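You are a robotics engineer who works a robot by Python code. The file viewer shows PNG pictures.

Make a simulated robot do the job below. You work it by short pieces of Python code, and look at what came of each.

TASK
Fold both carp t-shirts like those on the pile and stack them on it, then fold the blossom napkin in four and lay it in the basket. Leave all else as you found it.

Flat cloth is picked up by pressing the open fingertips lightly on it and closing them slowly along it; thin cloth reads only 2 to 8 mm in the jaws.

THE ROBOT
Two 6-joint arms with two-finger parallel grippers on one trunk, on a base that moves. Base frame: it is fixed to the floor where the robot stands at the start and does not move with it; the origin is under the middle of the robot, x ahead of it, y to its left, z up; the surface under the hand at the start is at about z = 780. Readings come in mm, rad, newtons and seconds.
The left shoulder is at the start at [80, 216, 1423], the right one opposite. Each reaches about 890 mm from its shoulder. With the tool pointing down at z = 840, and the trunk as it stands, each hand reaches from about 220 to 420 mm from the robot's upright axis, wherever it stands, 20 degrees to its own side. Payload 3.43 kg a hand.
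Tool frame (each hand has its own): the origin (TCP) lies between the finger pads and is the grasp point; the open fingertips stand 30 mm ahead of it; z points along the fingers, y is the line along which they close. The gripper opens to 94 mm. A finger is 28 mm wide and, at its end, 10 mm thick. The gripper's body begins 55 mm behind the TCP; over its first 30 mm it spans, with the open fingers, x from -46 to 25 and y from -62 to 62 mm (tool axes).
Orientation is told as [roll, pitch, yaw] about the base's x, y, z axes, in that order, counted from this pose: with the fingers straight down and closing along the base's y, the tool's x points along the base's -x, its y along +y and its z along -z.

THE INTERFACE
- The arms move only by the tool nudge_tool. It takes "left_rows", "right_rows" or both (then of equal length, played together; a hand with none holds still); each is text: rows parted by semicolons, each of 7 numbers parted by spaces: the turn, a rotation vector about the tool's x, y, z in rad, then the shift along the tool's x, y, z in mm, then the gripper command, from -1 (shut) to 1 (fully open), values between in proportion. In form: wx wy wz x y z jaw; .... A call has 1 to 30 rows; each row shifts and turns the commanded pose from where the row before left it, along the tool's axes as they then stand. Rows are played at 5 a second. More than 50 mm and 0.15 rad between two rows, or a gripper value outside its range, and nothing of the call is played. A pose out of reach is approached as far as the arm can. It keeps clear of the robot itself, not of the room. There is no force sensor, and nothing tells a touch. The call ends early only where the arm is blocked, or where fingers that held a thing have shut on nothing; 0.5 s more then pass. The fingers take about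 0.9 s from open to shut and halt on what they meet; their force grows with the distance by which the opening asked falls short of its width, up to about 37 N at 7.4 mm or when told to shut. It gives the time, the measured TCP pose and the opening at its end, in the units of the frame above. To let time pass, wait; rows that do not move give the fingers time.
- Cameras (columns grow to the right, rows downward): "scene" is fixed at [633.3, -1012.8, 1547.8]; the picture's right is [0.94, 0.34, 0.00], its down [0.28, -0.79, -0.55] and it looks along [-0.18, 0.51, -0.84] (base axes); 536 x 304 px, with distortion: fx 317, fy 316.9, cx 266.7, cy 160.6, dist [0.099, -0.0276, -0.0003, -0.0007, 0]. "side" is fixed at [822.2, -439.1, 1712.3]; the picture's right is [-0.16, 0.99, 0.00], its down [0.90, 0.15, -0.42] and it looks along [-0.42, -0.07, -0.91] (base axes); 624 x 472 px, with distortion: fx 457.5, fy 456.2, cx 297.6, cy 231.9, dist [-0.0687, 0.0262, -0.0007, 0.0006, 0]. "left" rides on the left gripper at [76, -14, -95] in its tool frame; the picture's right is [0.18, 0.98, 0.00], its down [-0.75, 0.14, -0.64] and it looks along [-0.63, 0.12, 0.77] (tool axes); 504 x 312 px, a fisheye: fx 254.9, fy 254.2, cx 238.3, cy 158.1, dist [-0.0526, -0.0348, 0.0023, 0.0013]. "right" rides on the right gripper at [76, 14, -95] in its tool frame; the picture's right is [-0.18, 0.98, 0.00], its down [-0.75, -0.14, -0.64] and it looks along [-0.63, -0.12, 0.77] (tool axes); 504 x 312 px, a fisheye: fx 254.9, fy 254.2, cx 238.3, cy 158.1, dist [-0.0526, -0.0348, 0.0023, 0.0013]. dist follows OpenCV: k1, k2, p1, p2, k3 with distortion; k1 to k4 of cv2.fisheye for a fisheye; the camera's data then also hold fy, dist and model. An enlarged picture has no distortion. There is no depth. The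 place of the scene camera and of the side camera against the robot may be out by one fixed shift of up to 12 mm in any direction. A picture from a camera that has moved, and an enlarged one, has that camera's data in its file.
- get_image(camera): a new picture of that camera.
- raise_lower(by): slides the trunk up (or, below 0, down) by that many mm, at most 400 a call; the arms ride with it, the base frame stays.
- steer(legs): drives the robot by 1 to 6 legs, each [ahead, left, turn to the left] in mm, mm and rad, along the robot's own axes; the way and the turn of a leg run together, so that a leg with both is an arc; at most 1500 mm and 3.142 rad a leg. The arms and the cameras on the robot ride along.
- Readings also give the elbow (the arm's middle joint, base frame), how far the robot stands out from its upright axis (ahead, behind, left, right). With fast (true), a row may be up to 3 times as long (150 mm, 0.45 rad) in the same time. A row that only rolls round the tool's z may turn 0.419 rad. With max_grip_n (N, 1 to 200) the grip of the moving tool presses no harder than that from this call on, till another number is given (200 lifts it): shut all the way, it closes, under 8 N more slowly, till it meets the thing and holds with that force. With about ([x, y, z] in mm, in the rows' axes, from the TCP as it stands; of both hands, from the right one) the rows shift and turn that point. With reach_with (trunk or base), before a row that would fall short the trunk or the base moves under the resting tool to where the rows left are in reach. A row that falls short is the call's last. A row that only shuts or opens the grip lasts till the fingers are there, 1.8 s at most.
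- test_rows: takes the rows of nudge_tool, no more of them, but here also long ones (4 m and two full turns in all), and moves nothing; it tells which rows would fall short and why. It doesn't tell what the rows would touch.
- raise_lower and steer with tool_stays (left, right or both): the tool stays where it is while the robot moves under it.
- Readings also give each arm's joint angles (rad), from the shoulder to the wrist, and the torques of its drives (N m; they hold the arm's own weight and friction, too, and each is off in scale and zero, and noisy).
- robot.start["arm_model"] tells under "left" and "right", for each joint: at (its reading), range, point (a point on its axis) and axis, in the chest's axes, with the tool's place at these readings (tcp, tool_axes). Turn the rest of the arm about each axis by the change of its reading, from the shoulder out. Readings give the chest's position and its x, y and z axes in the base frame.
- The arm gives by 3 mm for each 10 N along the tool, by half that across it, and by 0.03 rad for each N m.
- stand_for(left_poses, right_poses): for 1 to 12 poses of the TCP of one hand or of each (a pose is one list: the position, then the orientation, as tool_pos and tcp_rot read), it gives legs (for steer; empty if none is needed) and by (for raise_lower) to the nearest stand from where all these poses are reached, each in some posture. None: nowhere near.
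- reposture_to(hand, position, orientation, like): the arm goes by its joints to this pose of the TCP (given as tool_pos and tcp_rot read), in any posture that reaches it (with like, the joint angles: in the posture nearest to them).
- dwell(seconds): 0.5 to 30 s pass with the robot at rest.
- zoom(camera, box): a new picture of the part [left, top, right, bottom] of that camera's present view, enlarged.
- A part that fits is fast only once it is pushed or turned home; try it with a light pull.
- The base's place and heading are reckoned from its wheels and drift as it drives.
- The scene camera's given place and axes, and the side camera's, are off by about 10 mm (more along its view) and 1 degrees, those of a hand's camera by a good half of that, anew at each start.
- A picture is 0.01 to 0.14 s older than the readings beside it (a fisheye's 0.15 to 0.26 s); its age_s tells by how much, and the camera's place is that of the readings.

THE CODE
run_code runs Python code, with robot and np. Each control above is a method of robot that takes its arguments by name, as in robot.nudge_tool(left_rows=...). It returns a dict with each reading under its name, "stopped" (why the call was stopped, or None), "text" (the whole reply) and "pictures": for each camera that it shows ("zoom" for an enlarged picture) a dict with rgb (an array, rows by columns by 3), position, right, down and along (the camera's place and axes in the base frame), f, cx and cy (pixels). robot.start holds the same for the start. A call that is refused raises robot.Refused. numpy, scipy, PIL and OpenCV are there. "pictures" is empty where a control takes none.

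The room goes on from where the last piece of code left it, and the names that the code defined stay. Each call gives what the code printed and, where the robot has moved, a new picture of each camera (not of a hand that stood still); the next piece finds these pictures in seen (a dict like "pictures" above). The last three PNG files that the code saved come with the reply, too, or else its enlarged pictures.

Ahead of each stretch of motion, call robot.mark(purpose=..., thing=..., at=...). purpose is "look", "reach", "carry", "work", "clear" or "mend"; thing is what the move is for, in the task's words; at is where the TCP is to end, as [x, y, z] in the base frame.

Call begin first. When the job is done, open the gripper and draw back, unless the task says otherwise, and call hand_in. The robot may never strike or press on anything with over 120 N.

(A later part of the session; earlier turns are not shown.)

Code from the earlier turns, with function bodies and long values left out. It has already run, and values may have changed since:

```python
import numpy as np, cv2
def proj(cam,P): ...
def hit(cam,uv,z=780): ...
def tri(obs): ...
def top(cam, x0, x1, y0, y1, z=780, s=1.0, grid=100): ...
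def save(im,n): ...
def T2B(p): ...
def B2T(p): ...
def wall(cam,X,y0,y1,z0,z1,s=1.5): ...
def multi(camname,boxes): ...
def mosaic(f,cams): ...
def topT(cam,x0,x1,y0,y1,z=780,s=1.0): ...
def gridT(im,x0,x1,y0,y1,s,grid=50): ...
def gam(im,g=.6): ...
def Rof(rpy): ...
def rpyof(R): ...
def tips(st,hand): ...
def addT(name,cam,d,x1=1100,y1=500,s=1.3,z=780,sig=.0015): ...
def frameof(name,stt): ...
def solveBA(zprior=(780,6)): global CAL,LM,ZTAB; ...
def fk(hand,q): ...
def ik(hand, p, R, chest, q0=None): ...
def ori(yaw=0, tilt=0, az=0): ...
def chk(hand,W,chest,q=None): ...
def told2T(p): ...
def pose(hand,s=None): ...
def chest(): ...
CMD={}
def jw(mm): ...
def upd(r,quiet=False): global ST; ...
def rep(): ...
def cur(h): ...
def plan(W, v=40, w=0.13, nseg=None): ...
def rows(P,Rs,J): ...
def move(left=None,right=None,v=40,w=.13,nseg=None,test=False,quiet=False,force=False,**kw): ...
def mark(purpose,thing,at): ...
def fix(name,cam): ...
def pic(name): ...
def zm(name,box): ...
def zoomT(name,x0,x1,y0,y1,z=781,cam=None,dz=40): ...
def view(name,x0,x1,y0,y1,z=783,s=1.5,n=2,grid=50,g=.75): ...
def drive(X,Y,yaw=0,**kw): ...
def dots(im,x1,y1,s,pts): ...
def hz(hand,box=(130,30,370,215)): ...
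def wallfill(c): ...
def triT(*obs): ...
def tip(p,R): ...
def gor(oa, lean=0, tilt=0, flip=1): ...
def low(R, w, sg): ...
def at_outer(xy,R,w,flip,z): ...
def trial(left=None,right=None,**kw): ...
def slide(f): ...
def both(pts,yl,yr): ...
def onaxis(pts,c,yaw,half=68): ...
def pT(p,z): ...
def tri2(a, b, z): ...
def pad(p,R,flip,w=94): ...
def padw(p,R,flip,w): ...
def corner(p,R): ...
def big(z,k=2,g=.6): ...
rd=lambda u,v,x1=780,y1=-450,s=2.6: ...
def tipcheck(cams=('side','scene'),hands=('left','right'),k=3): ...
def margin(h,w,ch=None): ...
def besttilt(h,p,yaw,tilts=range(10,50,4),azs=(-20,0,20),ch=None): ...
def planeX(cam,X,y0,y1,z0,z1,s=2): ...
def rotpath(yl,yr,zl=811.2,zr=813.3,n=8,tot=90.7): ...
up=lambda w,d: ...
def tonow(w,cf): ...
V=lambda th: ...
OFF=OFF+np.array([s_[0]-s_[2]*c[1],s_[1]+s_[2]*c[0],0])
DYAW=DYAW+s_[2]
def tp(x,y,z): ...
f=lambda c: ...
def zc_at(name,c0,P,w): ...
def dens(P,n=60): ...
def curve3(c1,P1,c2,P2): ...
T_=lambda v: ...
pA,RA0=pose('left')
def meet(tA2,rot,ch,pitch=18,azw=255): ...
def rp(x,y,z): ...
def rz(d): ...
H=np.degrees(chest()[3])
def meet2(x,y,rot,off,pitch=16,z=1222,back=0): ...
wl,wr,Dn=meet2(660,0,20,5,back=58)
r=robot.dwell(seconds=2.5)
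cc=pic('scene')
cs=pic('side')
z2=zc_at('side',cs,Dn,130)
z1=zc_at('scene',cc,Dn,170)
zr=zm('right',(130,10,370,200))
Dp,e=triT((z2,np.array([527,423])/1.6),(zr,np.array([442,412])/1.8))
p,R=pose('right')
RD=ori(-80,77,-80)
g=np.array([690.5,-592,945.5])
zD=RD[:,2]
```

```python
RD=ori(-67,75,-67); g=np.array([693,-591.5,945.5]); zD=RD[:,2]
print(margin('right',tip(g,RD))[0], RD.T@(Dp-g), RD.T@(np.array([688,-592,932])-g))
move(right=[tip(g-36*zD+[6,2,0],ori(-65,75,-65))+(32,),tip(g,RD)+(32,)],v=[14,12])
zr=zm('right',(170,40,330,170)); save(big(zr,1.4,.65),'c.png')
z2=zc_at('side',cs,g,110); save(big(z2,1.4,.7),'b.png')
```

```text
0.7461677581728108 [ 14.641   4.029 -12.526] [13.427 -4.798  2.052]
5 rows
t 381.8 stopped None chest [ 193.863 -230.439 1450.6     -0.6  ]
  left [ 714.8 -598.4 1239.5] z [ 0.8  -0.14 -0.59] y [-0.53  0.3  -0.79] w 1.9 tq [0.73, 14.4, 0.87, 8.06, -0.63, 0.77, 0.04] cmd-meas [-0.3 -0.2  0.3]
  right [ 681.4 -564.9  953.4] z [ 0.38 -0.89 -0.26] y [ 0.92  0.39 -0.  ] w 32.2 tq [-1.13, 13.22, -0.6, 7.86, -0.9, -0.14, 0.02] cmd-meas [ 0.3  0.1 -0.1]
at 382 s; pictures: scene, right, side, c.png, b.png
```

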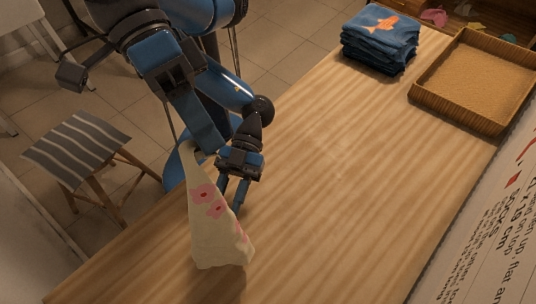

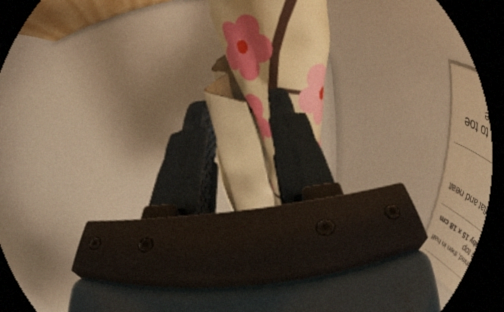

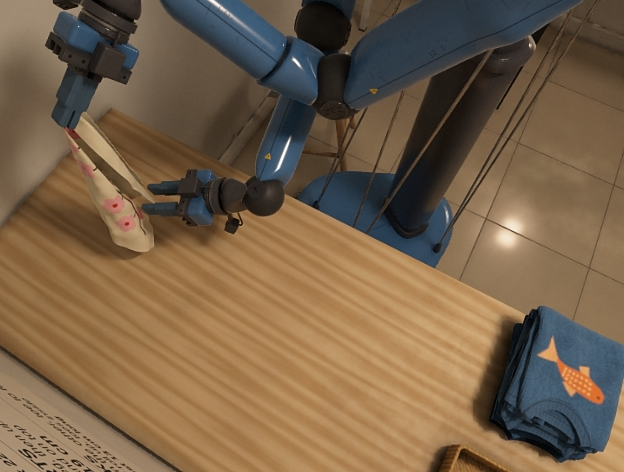

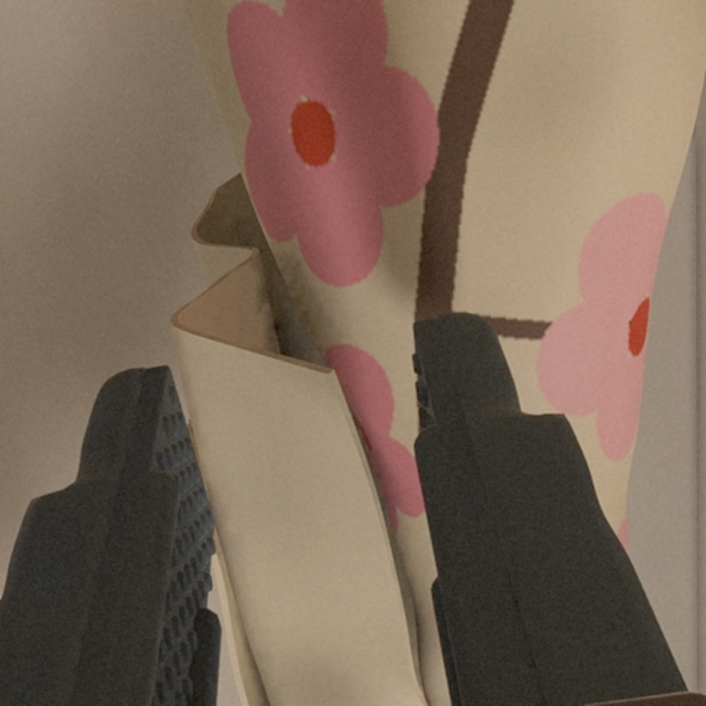

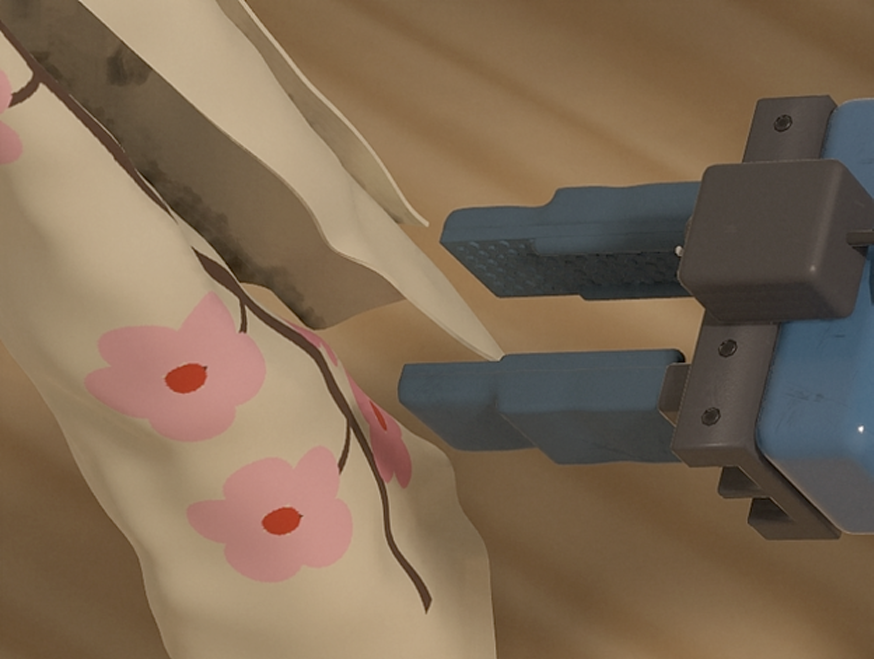

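```python
g2=g+7*zD-2*RD[:,1]
move(right=[tip(g2,RD)+(32,),tip(g2,RD)+(0,)],nseg=[2,1],quiet=True)
mark('work','blossom napkin',rp(400,0,1130))
move(right=[tip(g2-45*zD+[-12,0,10],ori(-62,70,-62))+(0,)],v=20)
zr=zm('right',(130,10,370,200)); save(big(zr,1.4,.65),'c.png')
z2=zc_at('side',cs,g,170); save(big(z2,1.4,.7),'b.png')
```

```text
3 rows
t 385.3 stopped None chest [ 193.315 -230.108 1450.6     -0.6  ]
  left [ 714.4 -598.1 1239.8] z [ 0.8  -0.14 -0.59] y [-0.53  0.3  -0.79] w 1.9 tq [0.65, 14.38, 0.94, 8.47, -0.6, 0.77, 0.05] cmd-meas [ 0.1 -0.5  0. ]
  right [ 650.9 -533.5  975.6] z [ 0.44 -0.83 -0.34] y [0.88 0.47 0.  ] w 1.9 tq [-0.51, 11.04, -0.48, 8.81, -0.95, 0.07, -0.03] cmd-meas [ 0.6 -0.1 -0. ]
at 387 s; pictures: scene, right, side, c.png, b.png
```

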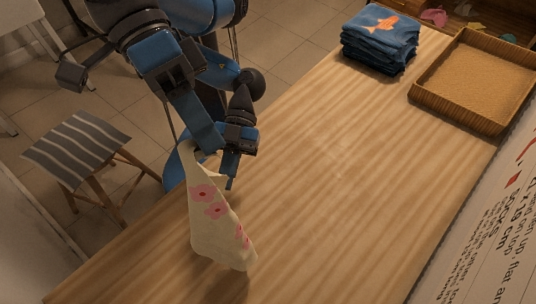

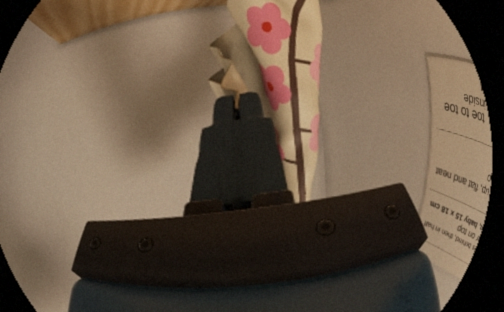

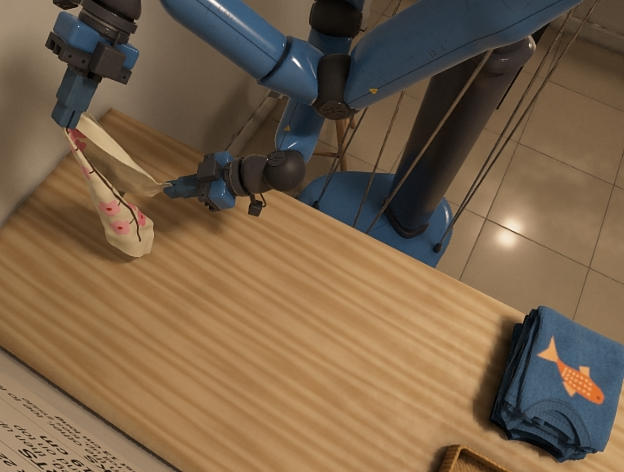

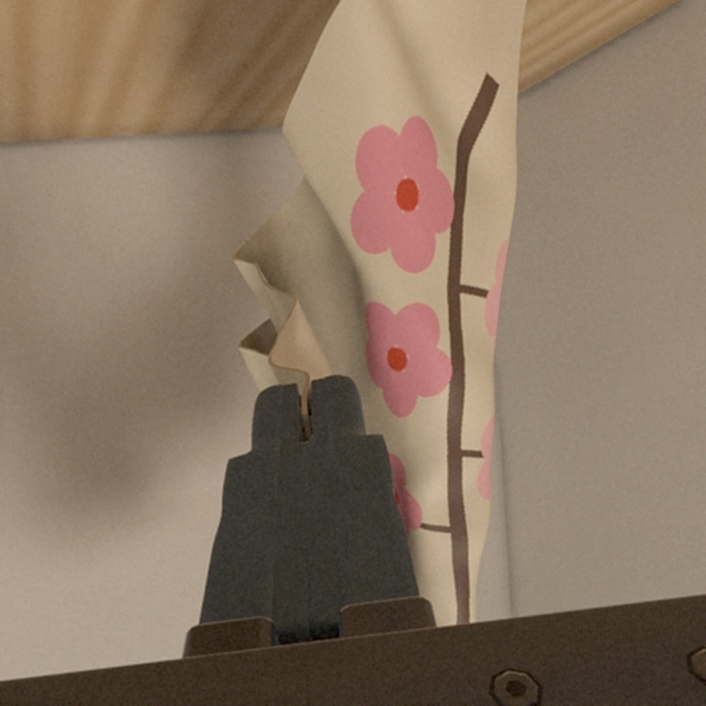

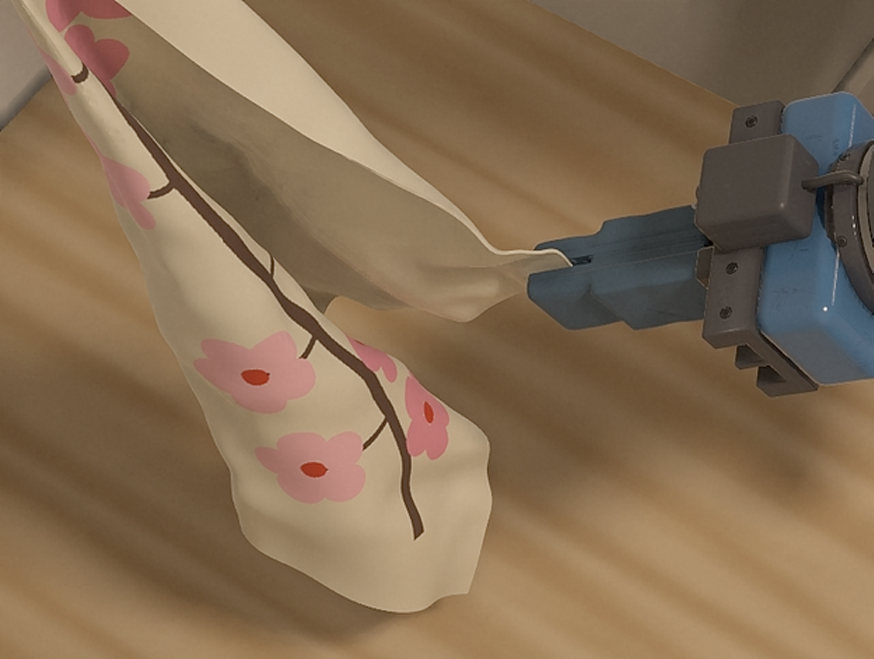

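```python
def rw(x,y,z,yaw,t,az):
    h=np.degrees(chest()[3]); return tip(rp(x,y,z),ori(h+yaw,t,h+az))
L=[rw(675,0,1220,80,50,14),rw(695,-8,1192,42,44,0),rw(708,-15,1125,4,36,-12)]
Rr=[rw(528,-12,1025,-18,64,-8),rw(470,-15,1085,-8,57,10),rw(432,-15,1120,0,52,24)]
print([round(margin('left',w)[0],2) for w in L],[round(margin('right',w)[0],2) for w in Rr])
move(left=L,right=Rr,v=22,w=.14)
r=robot.dwell(seconds=1); upd(r,True)
cc=pic('scene');cs=pic('side'); Pm=rp(570,-15,980)
z2=zc_at('side',cs,Pm,280); z1=zc_at('scene',cc,Pm,300)
save(big(z1,2,.7),'a.png'); save(big(z2,1.6,.7),'b.png')
```

```text
[np.float64(0.37), np.float64(0.43), np.float64(0.5)] [np.float64(0.69), np.float64(0.27), np.float64(0.07)]
TEST 14 rows: left hand would fall short: row 5, 6 (row 5: the arm would meet the other arm; short by 4.0 mm and 0.122 rad; another posture of the arm reaches the last pose; with reach_with the robot looks for a place from which the rows are in reach)
right hand would fall short: row 4, 5 (row 4: the arm would meet the other arm; short by 14.0 mm and 0.07 rad; the last pose is in reach with the trunk moved by 50.0 mm; with reach_with the robot looks for a place from which the rows are in reach)
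Traceback (most recent call last):
  File "code160", line 6, in <module>
    move(left=L,right=Rr,v=22,w=.14)
    ~~~~^^^^^^^^^^^^^^^^^^^^^^^^^^^^
  File "code10", line 59, in move
    raise RuntimeError('not in reach')
RuntimeError: not in reach
at 388 s; pictures: scene, side
```

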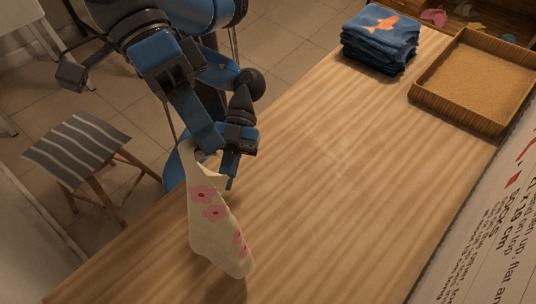

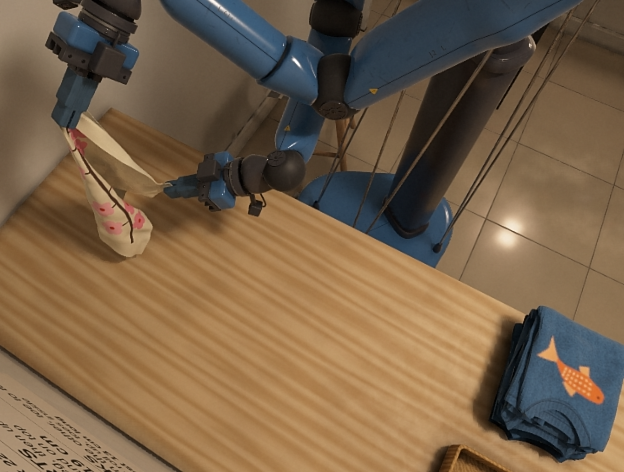

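```python
L=[rw(668,20,1222,72,50,0),rw(685,25,1212,44,45,-12),rw(700,12,1178,20,40,-16),rw(708,-5,1125,4,36,-16)]
Rr=[rw(556,-25,985,-10,64,-4),rw(515,-40,1035,-2,58,16),rw(465,-40,1088,4,54,24),rw(432,-32,1120,5,52,26)]
print([round(margin('left',w)[0],2) for w in L],[round(margin('right',w)[0],2) for w in Rr],[round(np.linalg.norm(a[0]+30*a[1][:,2]-b[0]-30*b[1][:,2])) for a,b in zip(L,Rr)])
move(left=L,right=Rr,v=22,w=.14)
r=robot.dwell(seconds=1); upd(r,True)
cc=pic('scene');cs=pic('side'); Pm=rp(570,-15,980)
z2=zc_at('side',cs,Pm,280); z1=zc_at('scene',cc,Pm,300)
save(big(z1,2,.7),'a.png'); save(big(z2,1.6,.7),'b.png')
```

```text
[np.float64(0.4), np.float64(0.38), np.float64(0.41), np.float64(0.5)] [np.float64(0.82), np.float64(0.44), np.float64(0.18), np.float64(0.05)] [266, 254, 257, 277]
15 rows
t 391.4 stopped None chest [ 193.409 -230.074 1450.6     -0.6  ]
  left [ 763.6 -620.  1149.3] z [ 0.37 -0.46 -0.81] y [ 0.55  0.81 -0.2 ] w 1.9 tq [1.03, 14.43, 0.71, 9.46, 0.03, 0.71, 0.02] cmd-meas [ 0.1 -0.4 -0. ]
  right [ 507.7 -497.4 1138.5] z [ 0.78 -0.12 -0.62] y [0.36 0.89 0.28] w 1.9 tq [-0.08, 3.05, -0.73, 8.74, -0.06, 1.66, -0.07] cmd-meas [ 0.7  0.5 -0. ]
at 394 s; pictures: scene, right, left, side, a.png, b.png
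```

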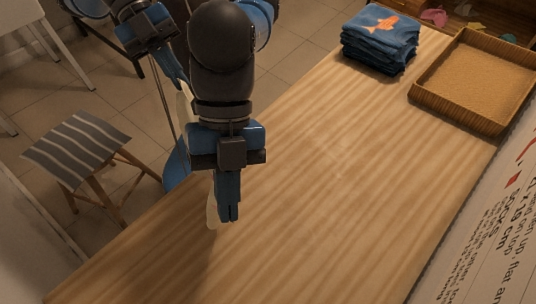

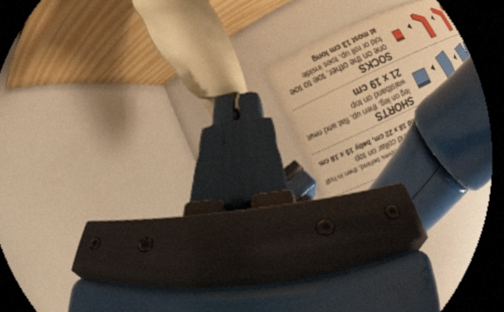

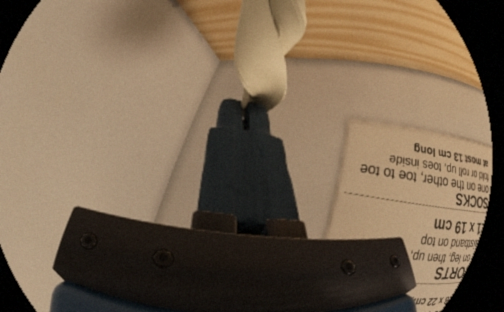

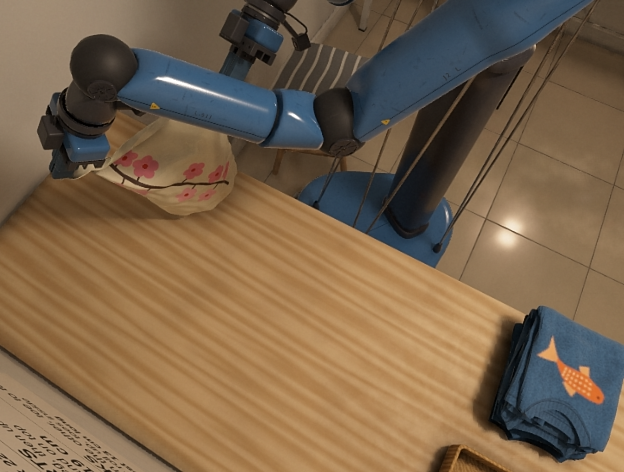

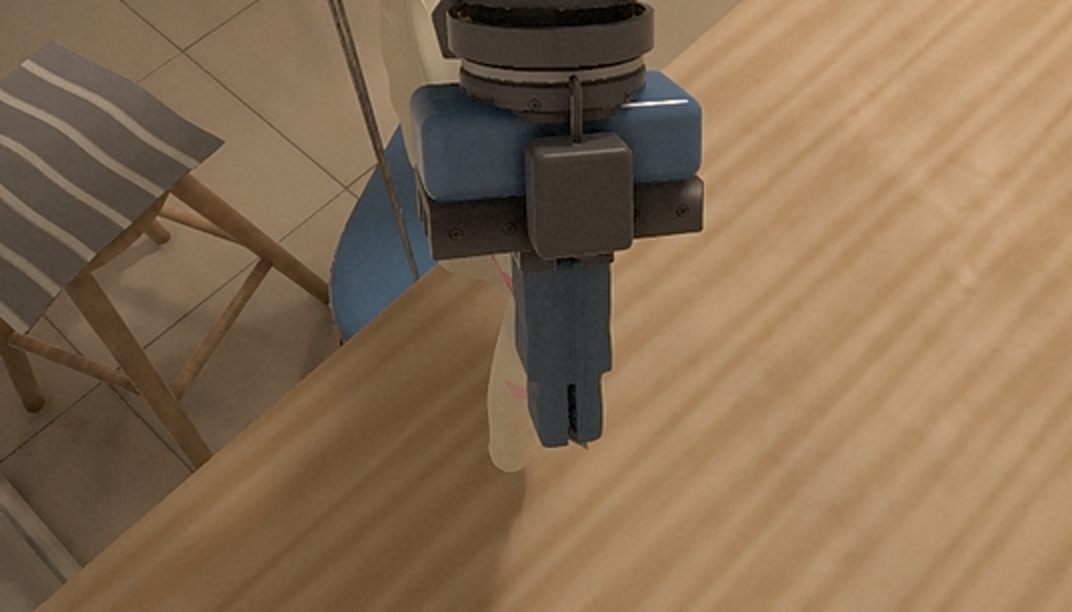

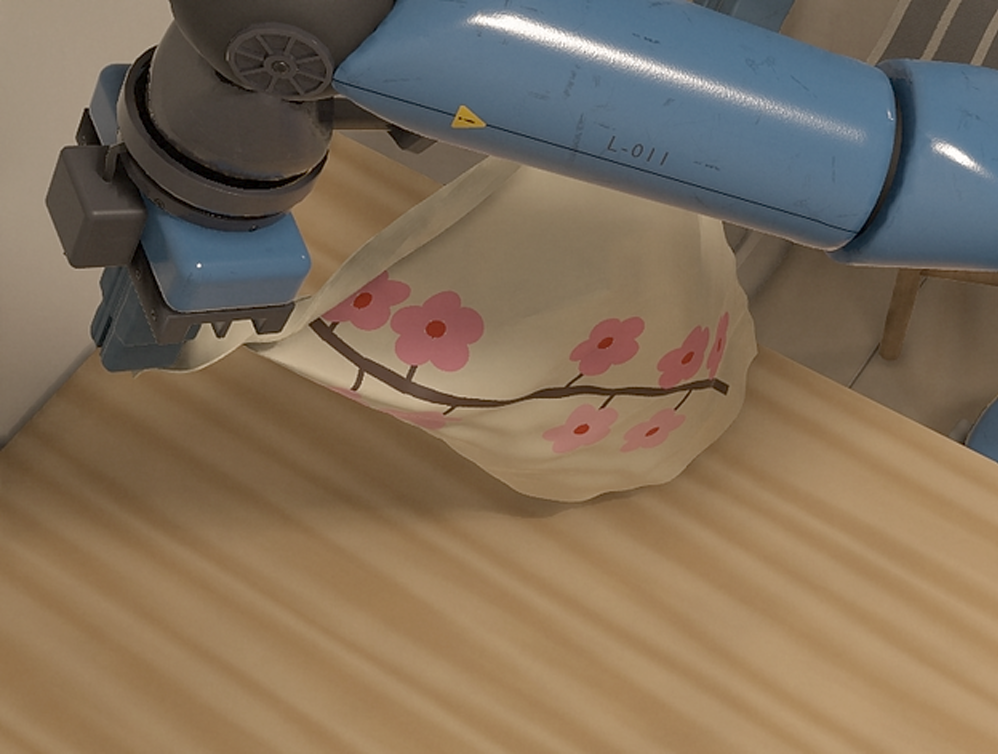

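```python
mark('carry','blossom napkin',(890,-108,1149))
drive(195,-105,0)
r=robot.dwell(seconds=1); upd(r,True)
cc=pic('scene');cs=pic('side'); Pm=rp(570,-15,960)
z2=zc_at('side',cs,Pm,300); z1=zc_at('scene',cc,Pm,270)
save(big(z1,2,.7),'a.png'); save(big(z2,1.6,.7),'b.png'); save(tipcheck(),'c.png')
```

```text
t 396.4 stopped None chest [ 192.41  -108.331 1450.6     -0.016]
  left [ 882.9 -119.5 1149.6] z [ 0.56 -0.17 -0.81] y [ 0.01  0.98 -0.2 ] w 1.6 tq [0.88, 15.1, 1.02, 8.75, -0.15, 0.68, 0.02] 
  right [ 602.4 -157.1 1138.3] z [ 0.71  0.33 -0.61] y [-0.19  0.94  0.29] w 1.9 tq [-0.21, 2.88, -0.53, 9.18, -0.01, 1.6, -0.13]
at 400 s; pictures: scene, right, left, side, a.png, b.png, c.png
```

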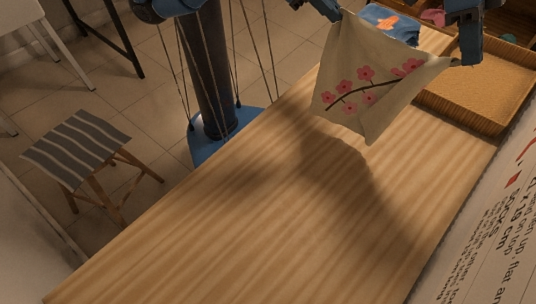

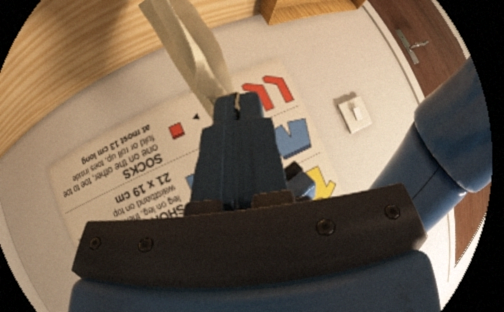

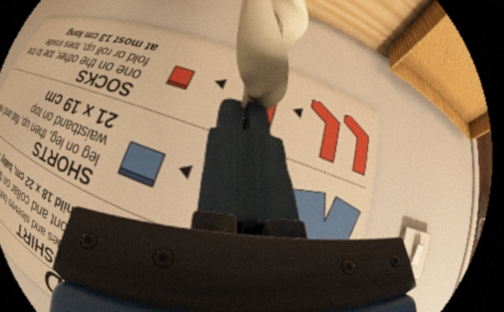

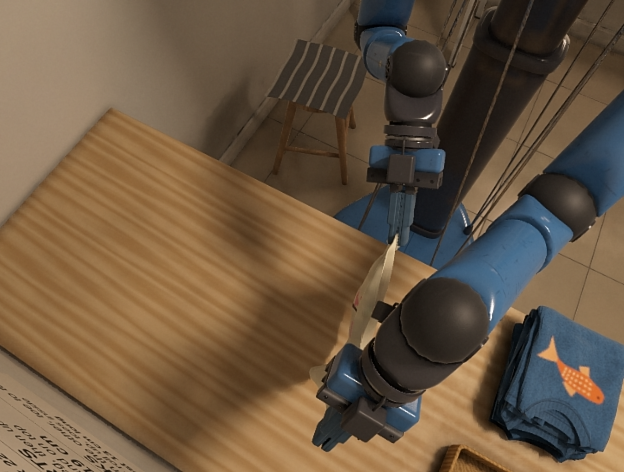

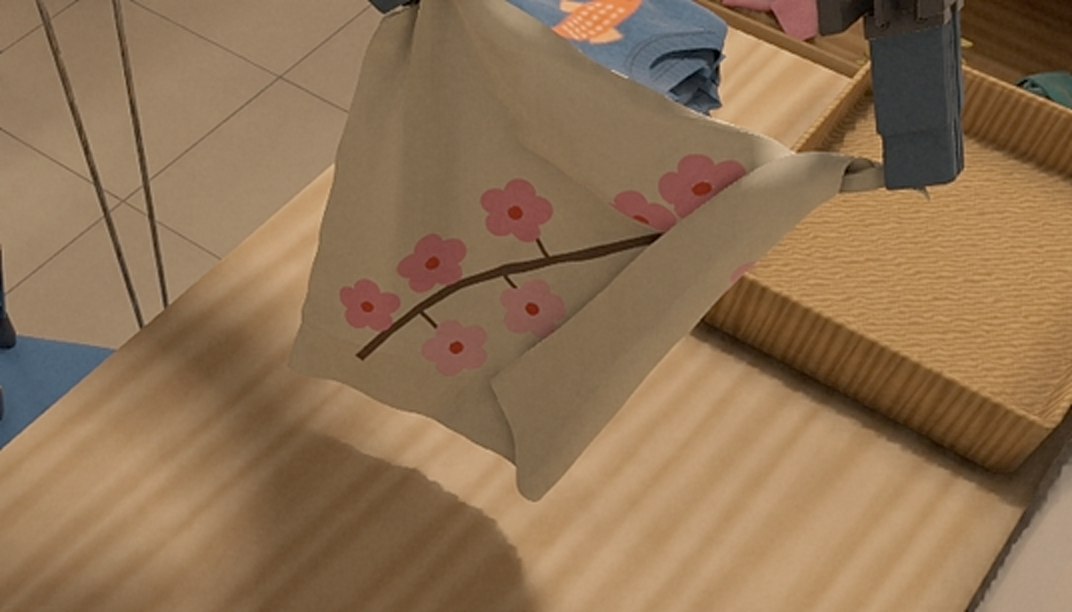

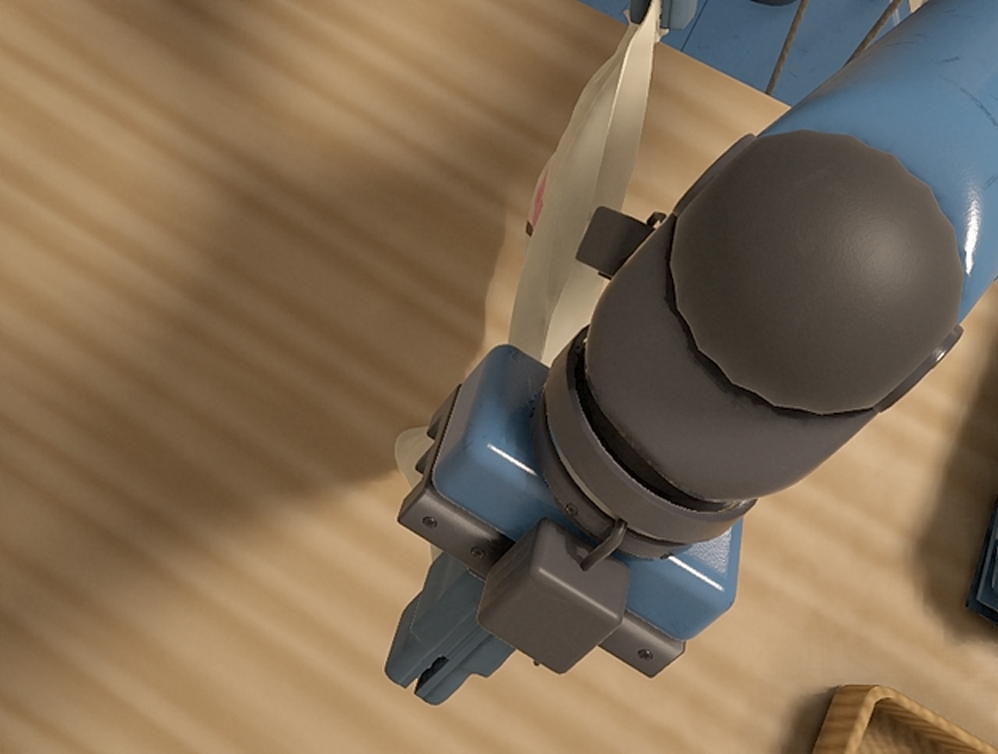

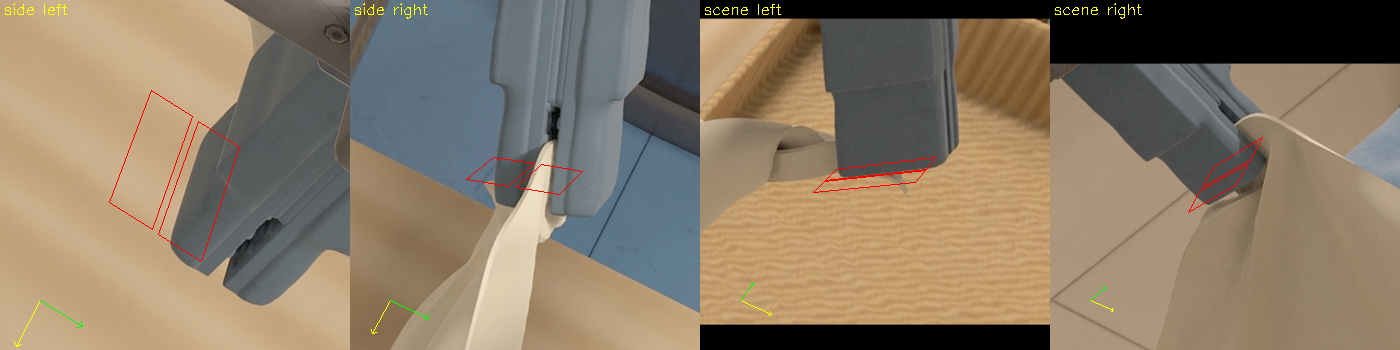

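```python
pA,RA1=pose('left'); tA=pA+30*RA1[:,2]
z1=zc_at('scene',cc,tA+[-35,10,-15],90); save(big(z1,2,.6),'a.png')
zl=zm('left',(190,0,350,130)); save(big(zl,1.7,.9),'b.png')
zr=zm('right',(120,0,280,130)); save(big(zr,1.5,.7),'c.png')
```

```text
at 400 s; pictures: a.png, b.png, c.png
```

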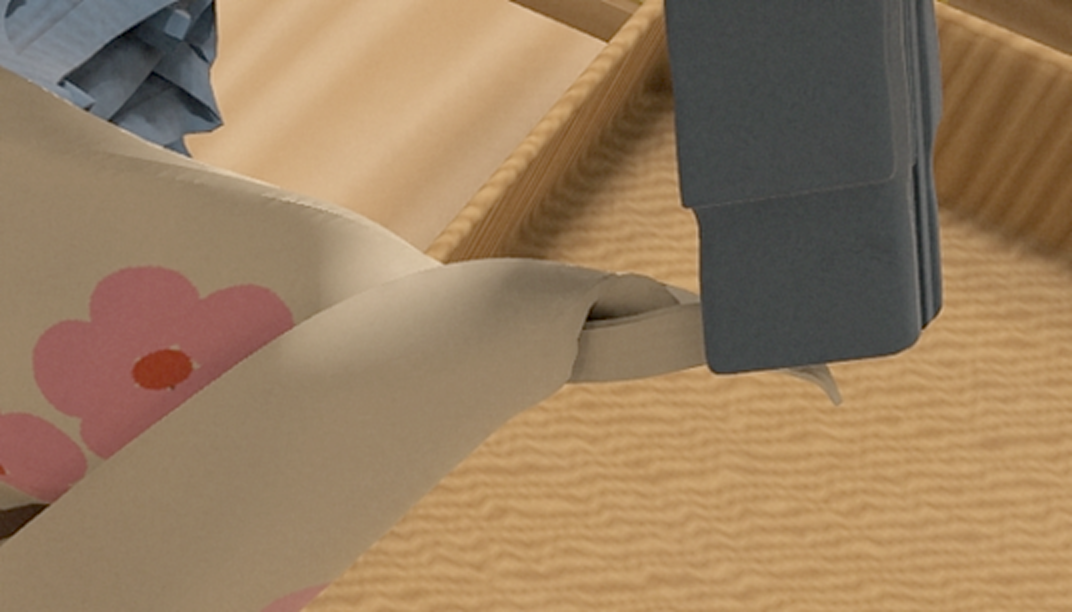

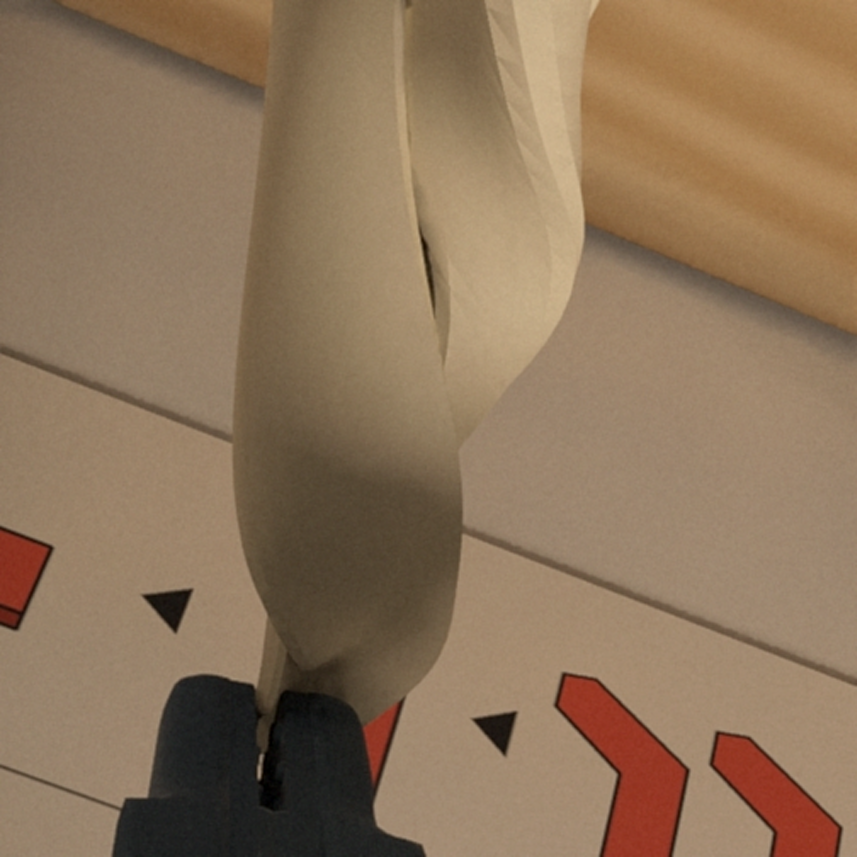

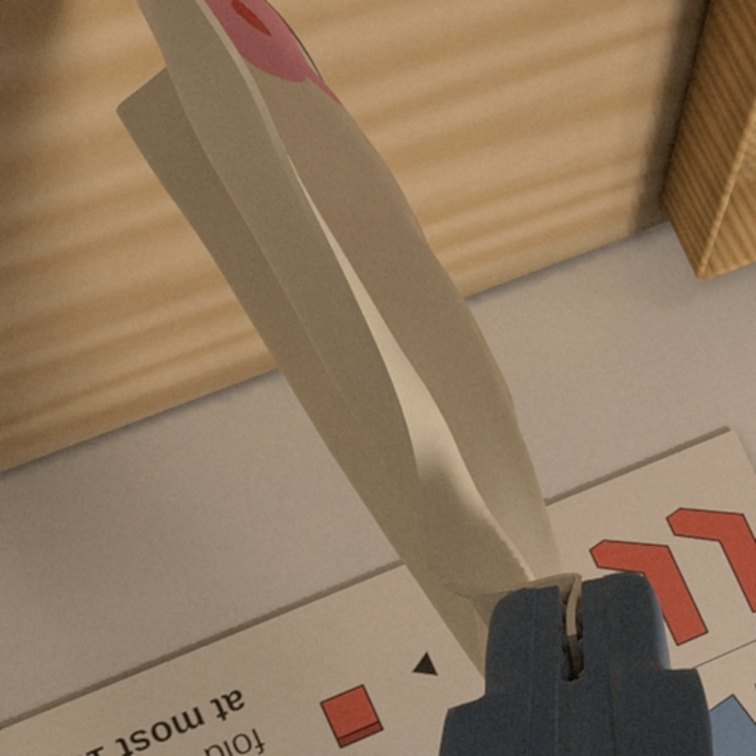

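```python
def recal(p,d,dth):
    global OFF,DYAW
    c=chest(); OFF=OFF+np.array([d[0]-dth*(c[1]-p[1]),d[1]+dth*(c[0]-p[0]),0]); DYAW+=dth; CMD.clear(); print(OFF.round(1),np.degrees(DYAW).round(2))
recal((623,-147),(3,7),.018); rep()
mark('mend','blossom napkin',(850,-290,970))
L=[tip((897,-140,1088),ori(2,36,-18)),tip((885,-215,1018),ori(0,36,-24)),tip((864,-292,948),ori(-4,38,-30))]
Rr=[tip((624,-162,1086),ori(4,50,28)),tip((621,-242,1012),ori(2,42,40)),tip((618,-328,936),ori(0,36,52))]
move(left=L,right=Rr,v=[22,30,28],quiet=True)
move(left=[L[-1]+(24,)],right=[tip((617,-350,916),ori(0,35,55))],nseg=[3],quiet=True)
RC=gor(180,6,0,1)
mark('mend','blossom napkin',(622,-150,862))
move(left=[tip((800,-225,955),ori(25,26,-28))+(30,),((622,-150,866),RC,32)],right=[tip((616,-410,862),ori(0,32,62)),tip((615,-445,832),ori(0,30,66))],v=36,w=.14)
save(view('side',520,1000,-520,-40,s=1.8),'a.png'); save(view('scene',520,1000,-520,-40,s=1.8),'b.png'); save(tipcheck(),'c.png')
```

```text
[4.  5.3 0. ] -0.31
t 397.8 stopped None chest [ 194.254 -106.792 1450.6      0.002]
  left [ 885.  -106.  1149.8] z [ 0.57 -0.16 -0.81] y [-0.    0.98 -0.2 ] w 1.6 tq [0.88, 14.78, 1.0, 9.23, -0.06, 0.76, 0.0] 
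  right [ 605.1 -148.7 1138.5] z [ 0.71  0.35 -0.62] y [-0.21  0.94  0.28] w 1.9 tq [-0.32, 3.12, -0.42, 9.09, -0.07, 1.49, -0.07] 
13 rows
t 408.1 stopped None chest [ 193.962 -106.58  1450.6      0.002]
  left [ 621.3 -149.6  866.2] z [ 0.1  -0.   -0.99] y [-0.99 -0.   -0.1 ] w 32.9 tq [1.06, 9.57, 0.98, 9.4, 0.04, 0.13, -0.04] cmd-meas [ 0.7 -0.4 -0.2]
  right [ 609.5 -458.9  857.4] z [ 0.21  0.46 -0.86] y [-0.06  0.89  0.46] w 1.9 tq [-0.2, 7.48, -0.53, 8.71, 0.37, -0.16, 0.02] cmd-meas [-0.6  0.2  0.6]
at 408 s; pictures: scene, right, left, side, a.png, b.png, c.png
```

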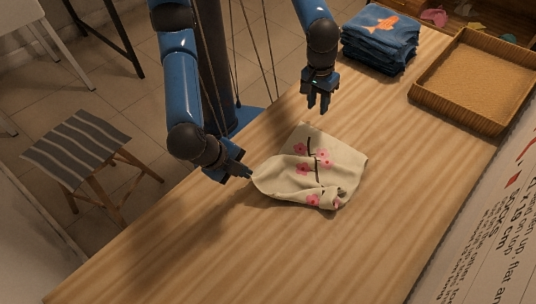

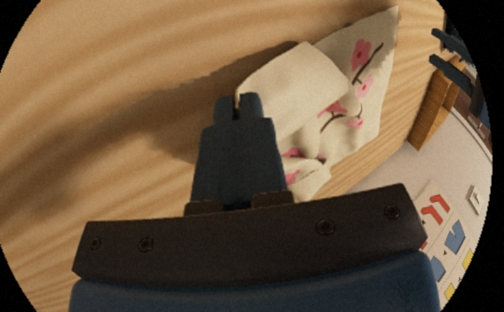

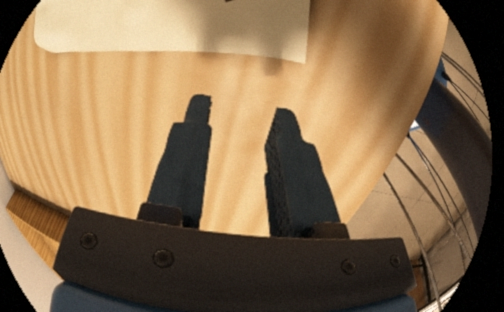

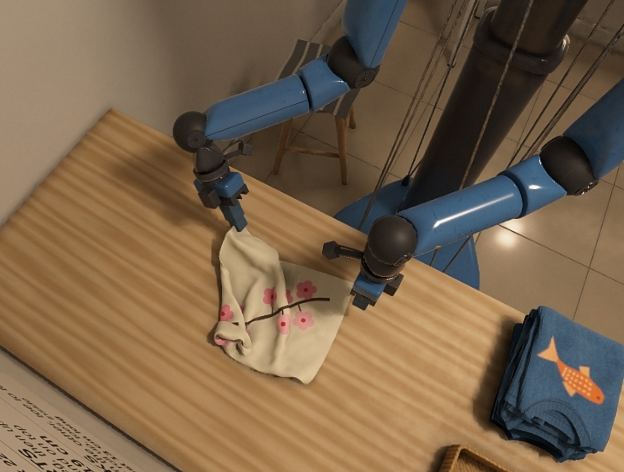

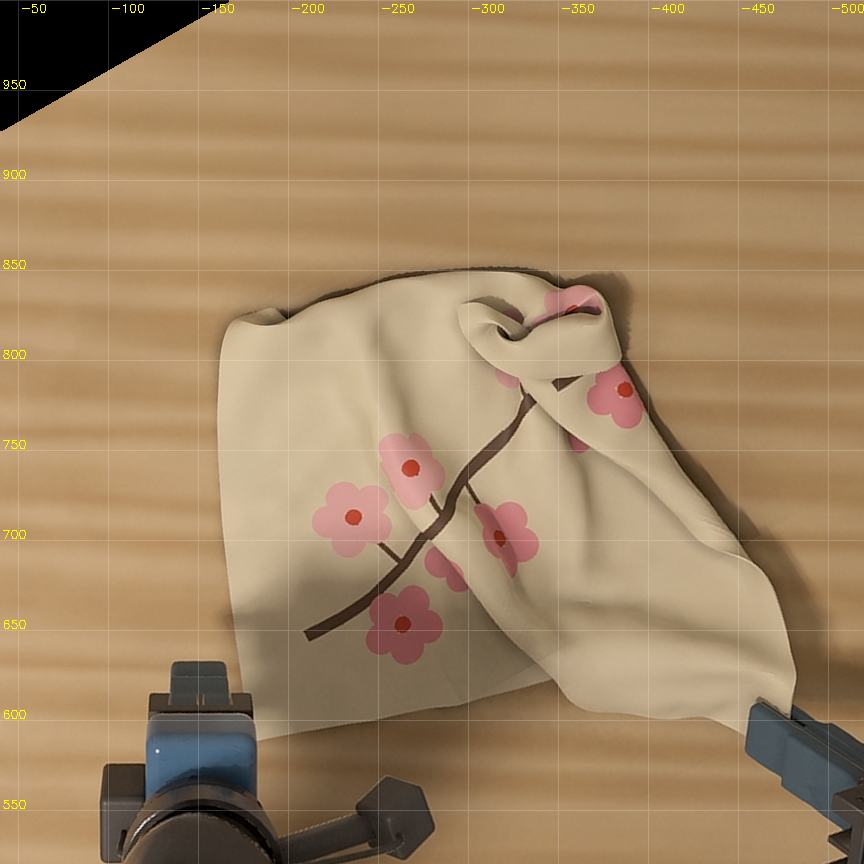

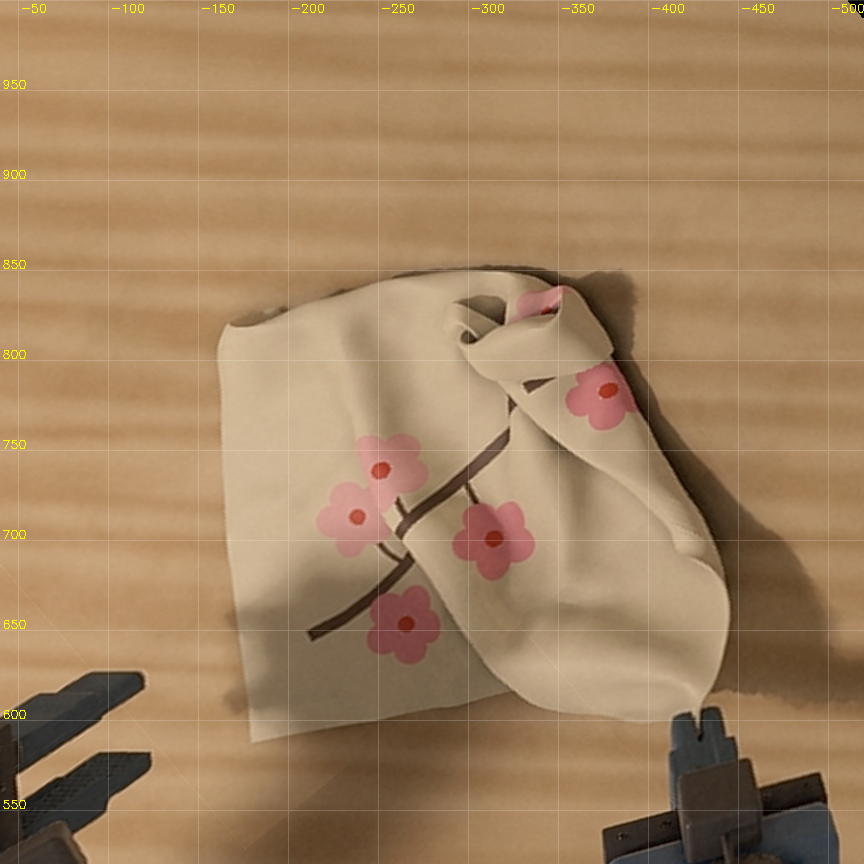

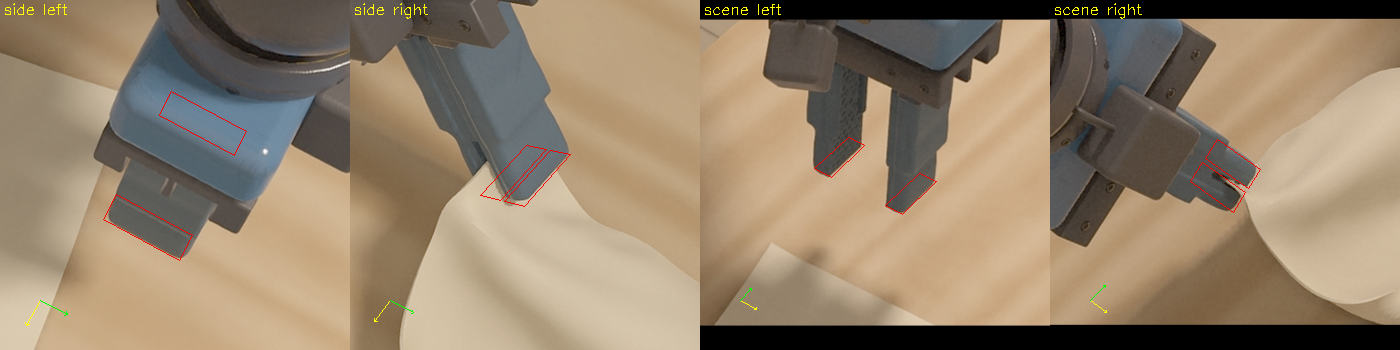

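```python
RC=gor(191,3,0,1); nc=np.array([.982,.191,0]); pc=at_outer((588.6,-194.2),RC,26,1,779.2); print(pc)
mark('reach','blossom napkin',pc)
move(left=[(pc+[2,5,20],RC,26),(pc,RC,26)],v=[28,10])
mark('work','blossom napkin',(880,-30,1170))
move(left=[(pc+12*nc+[0,0,.4],RC,0)]*2,nseg=[6,1])
move(left=[(pc+[22,2,42],ori(96,4,0),0)],v=20)
save(hz('left',(130,10,370,200)),'c.png'); z1=zc_at('scene',cc,(680,-280,800),220); save(big(z1,2,.7),'a.png')
```

```text
[ 599.802 -192.022  810.258]
5 rows
t 409.4 stopped None chest [ 193.474 -106.12  1450.7      0.002]
  left [ 599.1 -191.9  812. ] z [ 0.05  0.01 -1.  ] y [-0.98 -0.19 -0.05] w 25.7 tq [0.64, 10.22, 0.89, 7.32, 0.2, 0.7, 0.0] cmd-meas [ 0.7 -0.1 -1.7]
  right [ 609.6 -458.7  857.3] z [ 0.21  0.46 -0.86] y [-0.05  0.89  0.46] w 1.9 tq [-0.18, 7.74, -0.76, 8.31, 0.36, -0.09, 0.02] cmd-meas [-0.7 -0.   0.7]
7 rows
t 411.2 stopped None chest [ 193.587 -106.718 1450.6      0.002]
  left [ 611.5 -190.7  812.3] z [ 0.05  0.01 -1.  ] y [-0.98 -0.19 -0.05] w 2.2 tq [1.01, 9.42, 0.79, 7.37, -0.11, 0.2, -0.03] cmd-meas [ 0.1  1.  -1.6]
  right [ 609.6 -459.   857.2] z [ 0.21  0.46 -0.86] y [-0.05  0.89  0.46] w 1.9 tq [-0.21, 7.64, -0.64, 8.49, 0.39, -0.17, -0.02] cmd-meas [-0.7  0.3  0.8]
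3 rows
t 412.2 stopped None chest [ 193.869 -106.614 1450.6      0.002]
  left [ 620.5 -190.5  853.3] z [ 0.07 -0.   -1.  ] y [-0.99 -0.1  -0.07] w 2.2 tq [0.69, 10.69, 1.05, 8.8, -0.12, 0.15, 0.01] cmd-meas [ 1.3  0.5 -1. ]
  right [ 609.8 -459.   857.1] z [ 0.21  0.46 -0.86] y [-0.05  0.89  0.46] w 1.9 tq [-0.22, 7.76, -0.54, 8.6, 0.33, -0.16, 0.03] cmd-meas [-0.9  0.3  0.9]
at 412 s; pictures: scene, left, side, c.png, a.png
```

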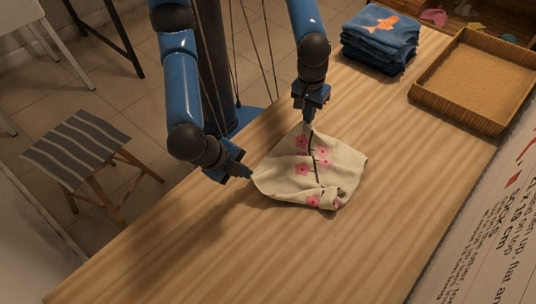

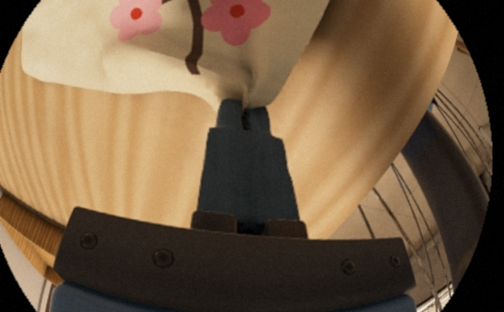

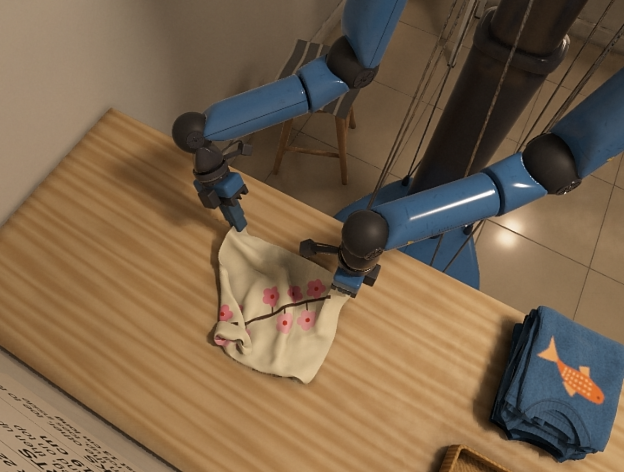

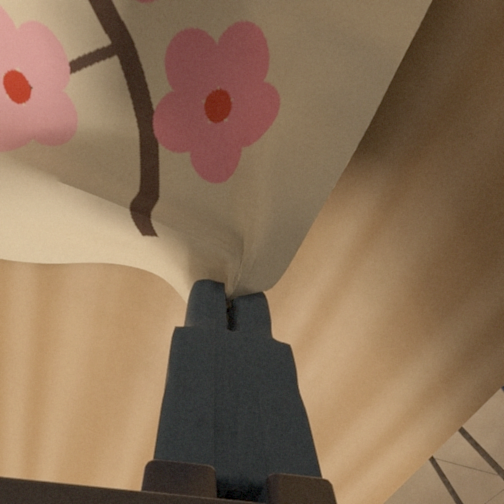

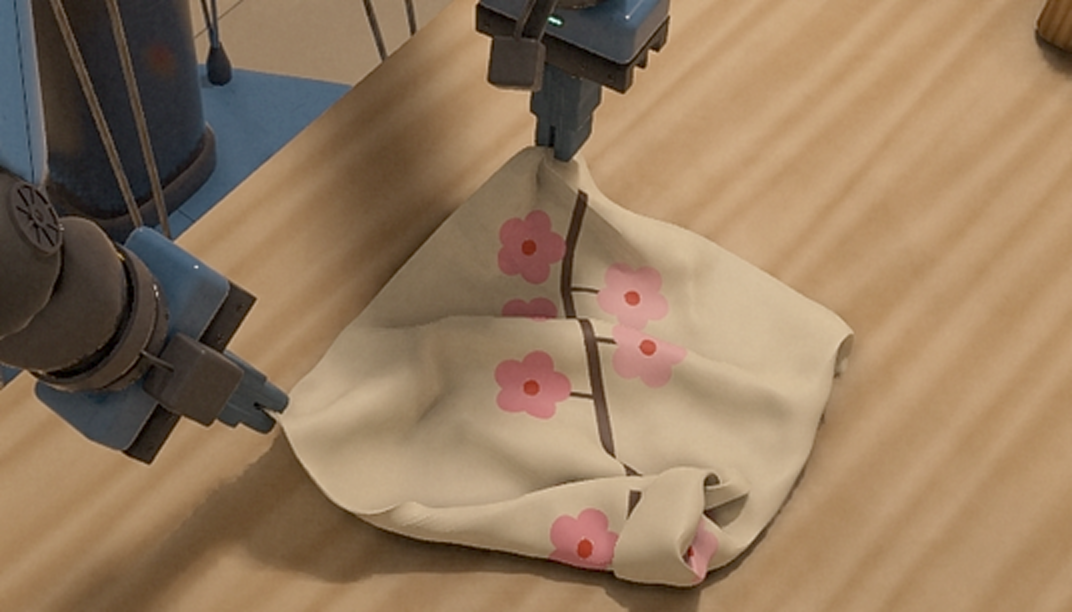

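```python
def pair(c,ang,d):
    u=np.array([np.cos(np.radians(ang)),np.sin(np.radians(ang)),0]); c=np.array(c,float); return c+u*d/2,c-u*d/2
L=[];Rr=[]
for c,ang,d,ol,orr in (((660,-300,900),78,266,(80,16,-15),(-12,34,48)),((715,-250,1020),55,272,(56,32,-18),(-36,44,36)),((748,-160,1115),28,275,(28,38,-16),(-62,52,38)),((757,-30,1140),2,275,(2,38,-12),(-86,54,42))):
    a,b=pair(c,ang,d); L.append(tip(a,ori(*ol))); Rr.append(tip(b,ori(*orr)))
print([round(margin('left',w)[0],2) for w in L],[round(margin('right',w)[0],2) for w in Rr])
move(left=L,right=Rr,v=32,w=.14)
r=robot.dwell(seconds=1); upd(r,True)
Pm=(757,-30,980); z1=zc_at('scene',cc,Pm,250); save(big(z1,2,.7),'a.png')
save(np.hstack([big(pic('left'),1.5,.7),big(pic('right'),1.5,.7)]),'c.png')
```

```text
[np.float64(0.52), np.float64(0.55), np.float64(0.49), np.float64(0.44)] [np.float64(0.37), np.float64(0.36), np.float64(0.05), np.float64(0.14)]
21 rows
t 417.0 stopped None chest [ 194.368 -105.365 1450.6      0.002]
  left [ 875.5  -20.  1163.3] z [ 0.6  -0.13 -0.79] y [ 0.01  0.99 -0.15] w 1.9 tq [0.19, 13.3, 0.97, 8.6, -0.05, 0.77, 0.0] cmd-meas [ 0.9 -1.3  0.3]
  right [ 601.7  -49.3 1156.9] z [ 0.6   0.54 -0.59] y [ 0.76 -0.15  0.64] w 1.9 tq [0.03, 4.32, -0.7, 8.39, -0.05, 1.59, 0.0] cmd-meas [-0.2 -1.7  0.7]
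at 421 s; pictures: scene, right, left, side, a.png, c.png
```

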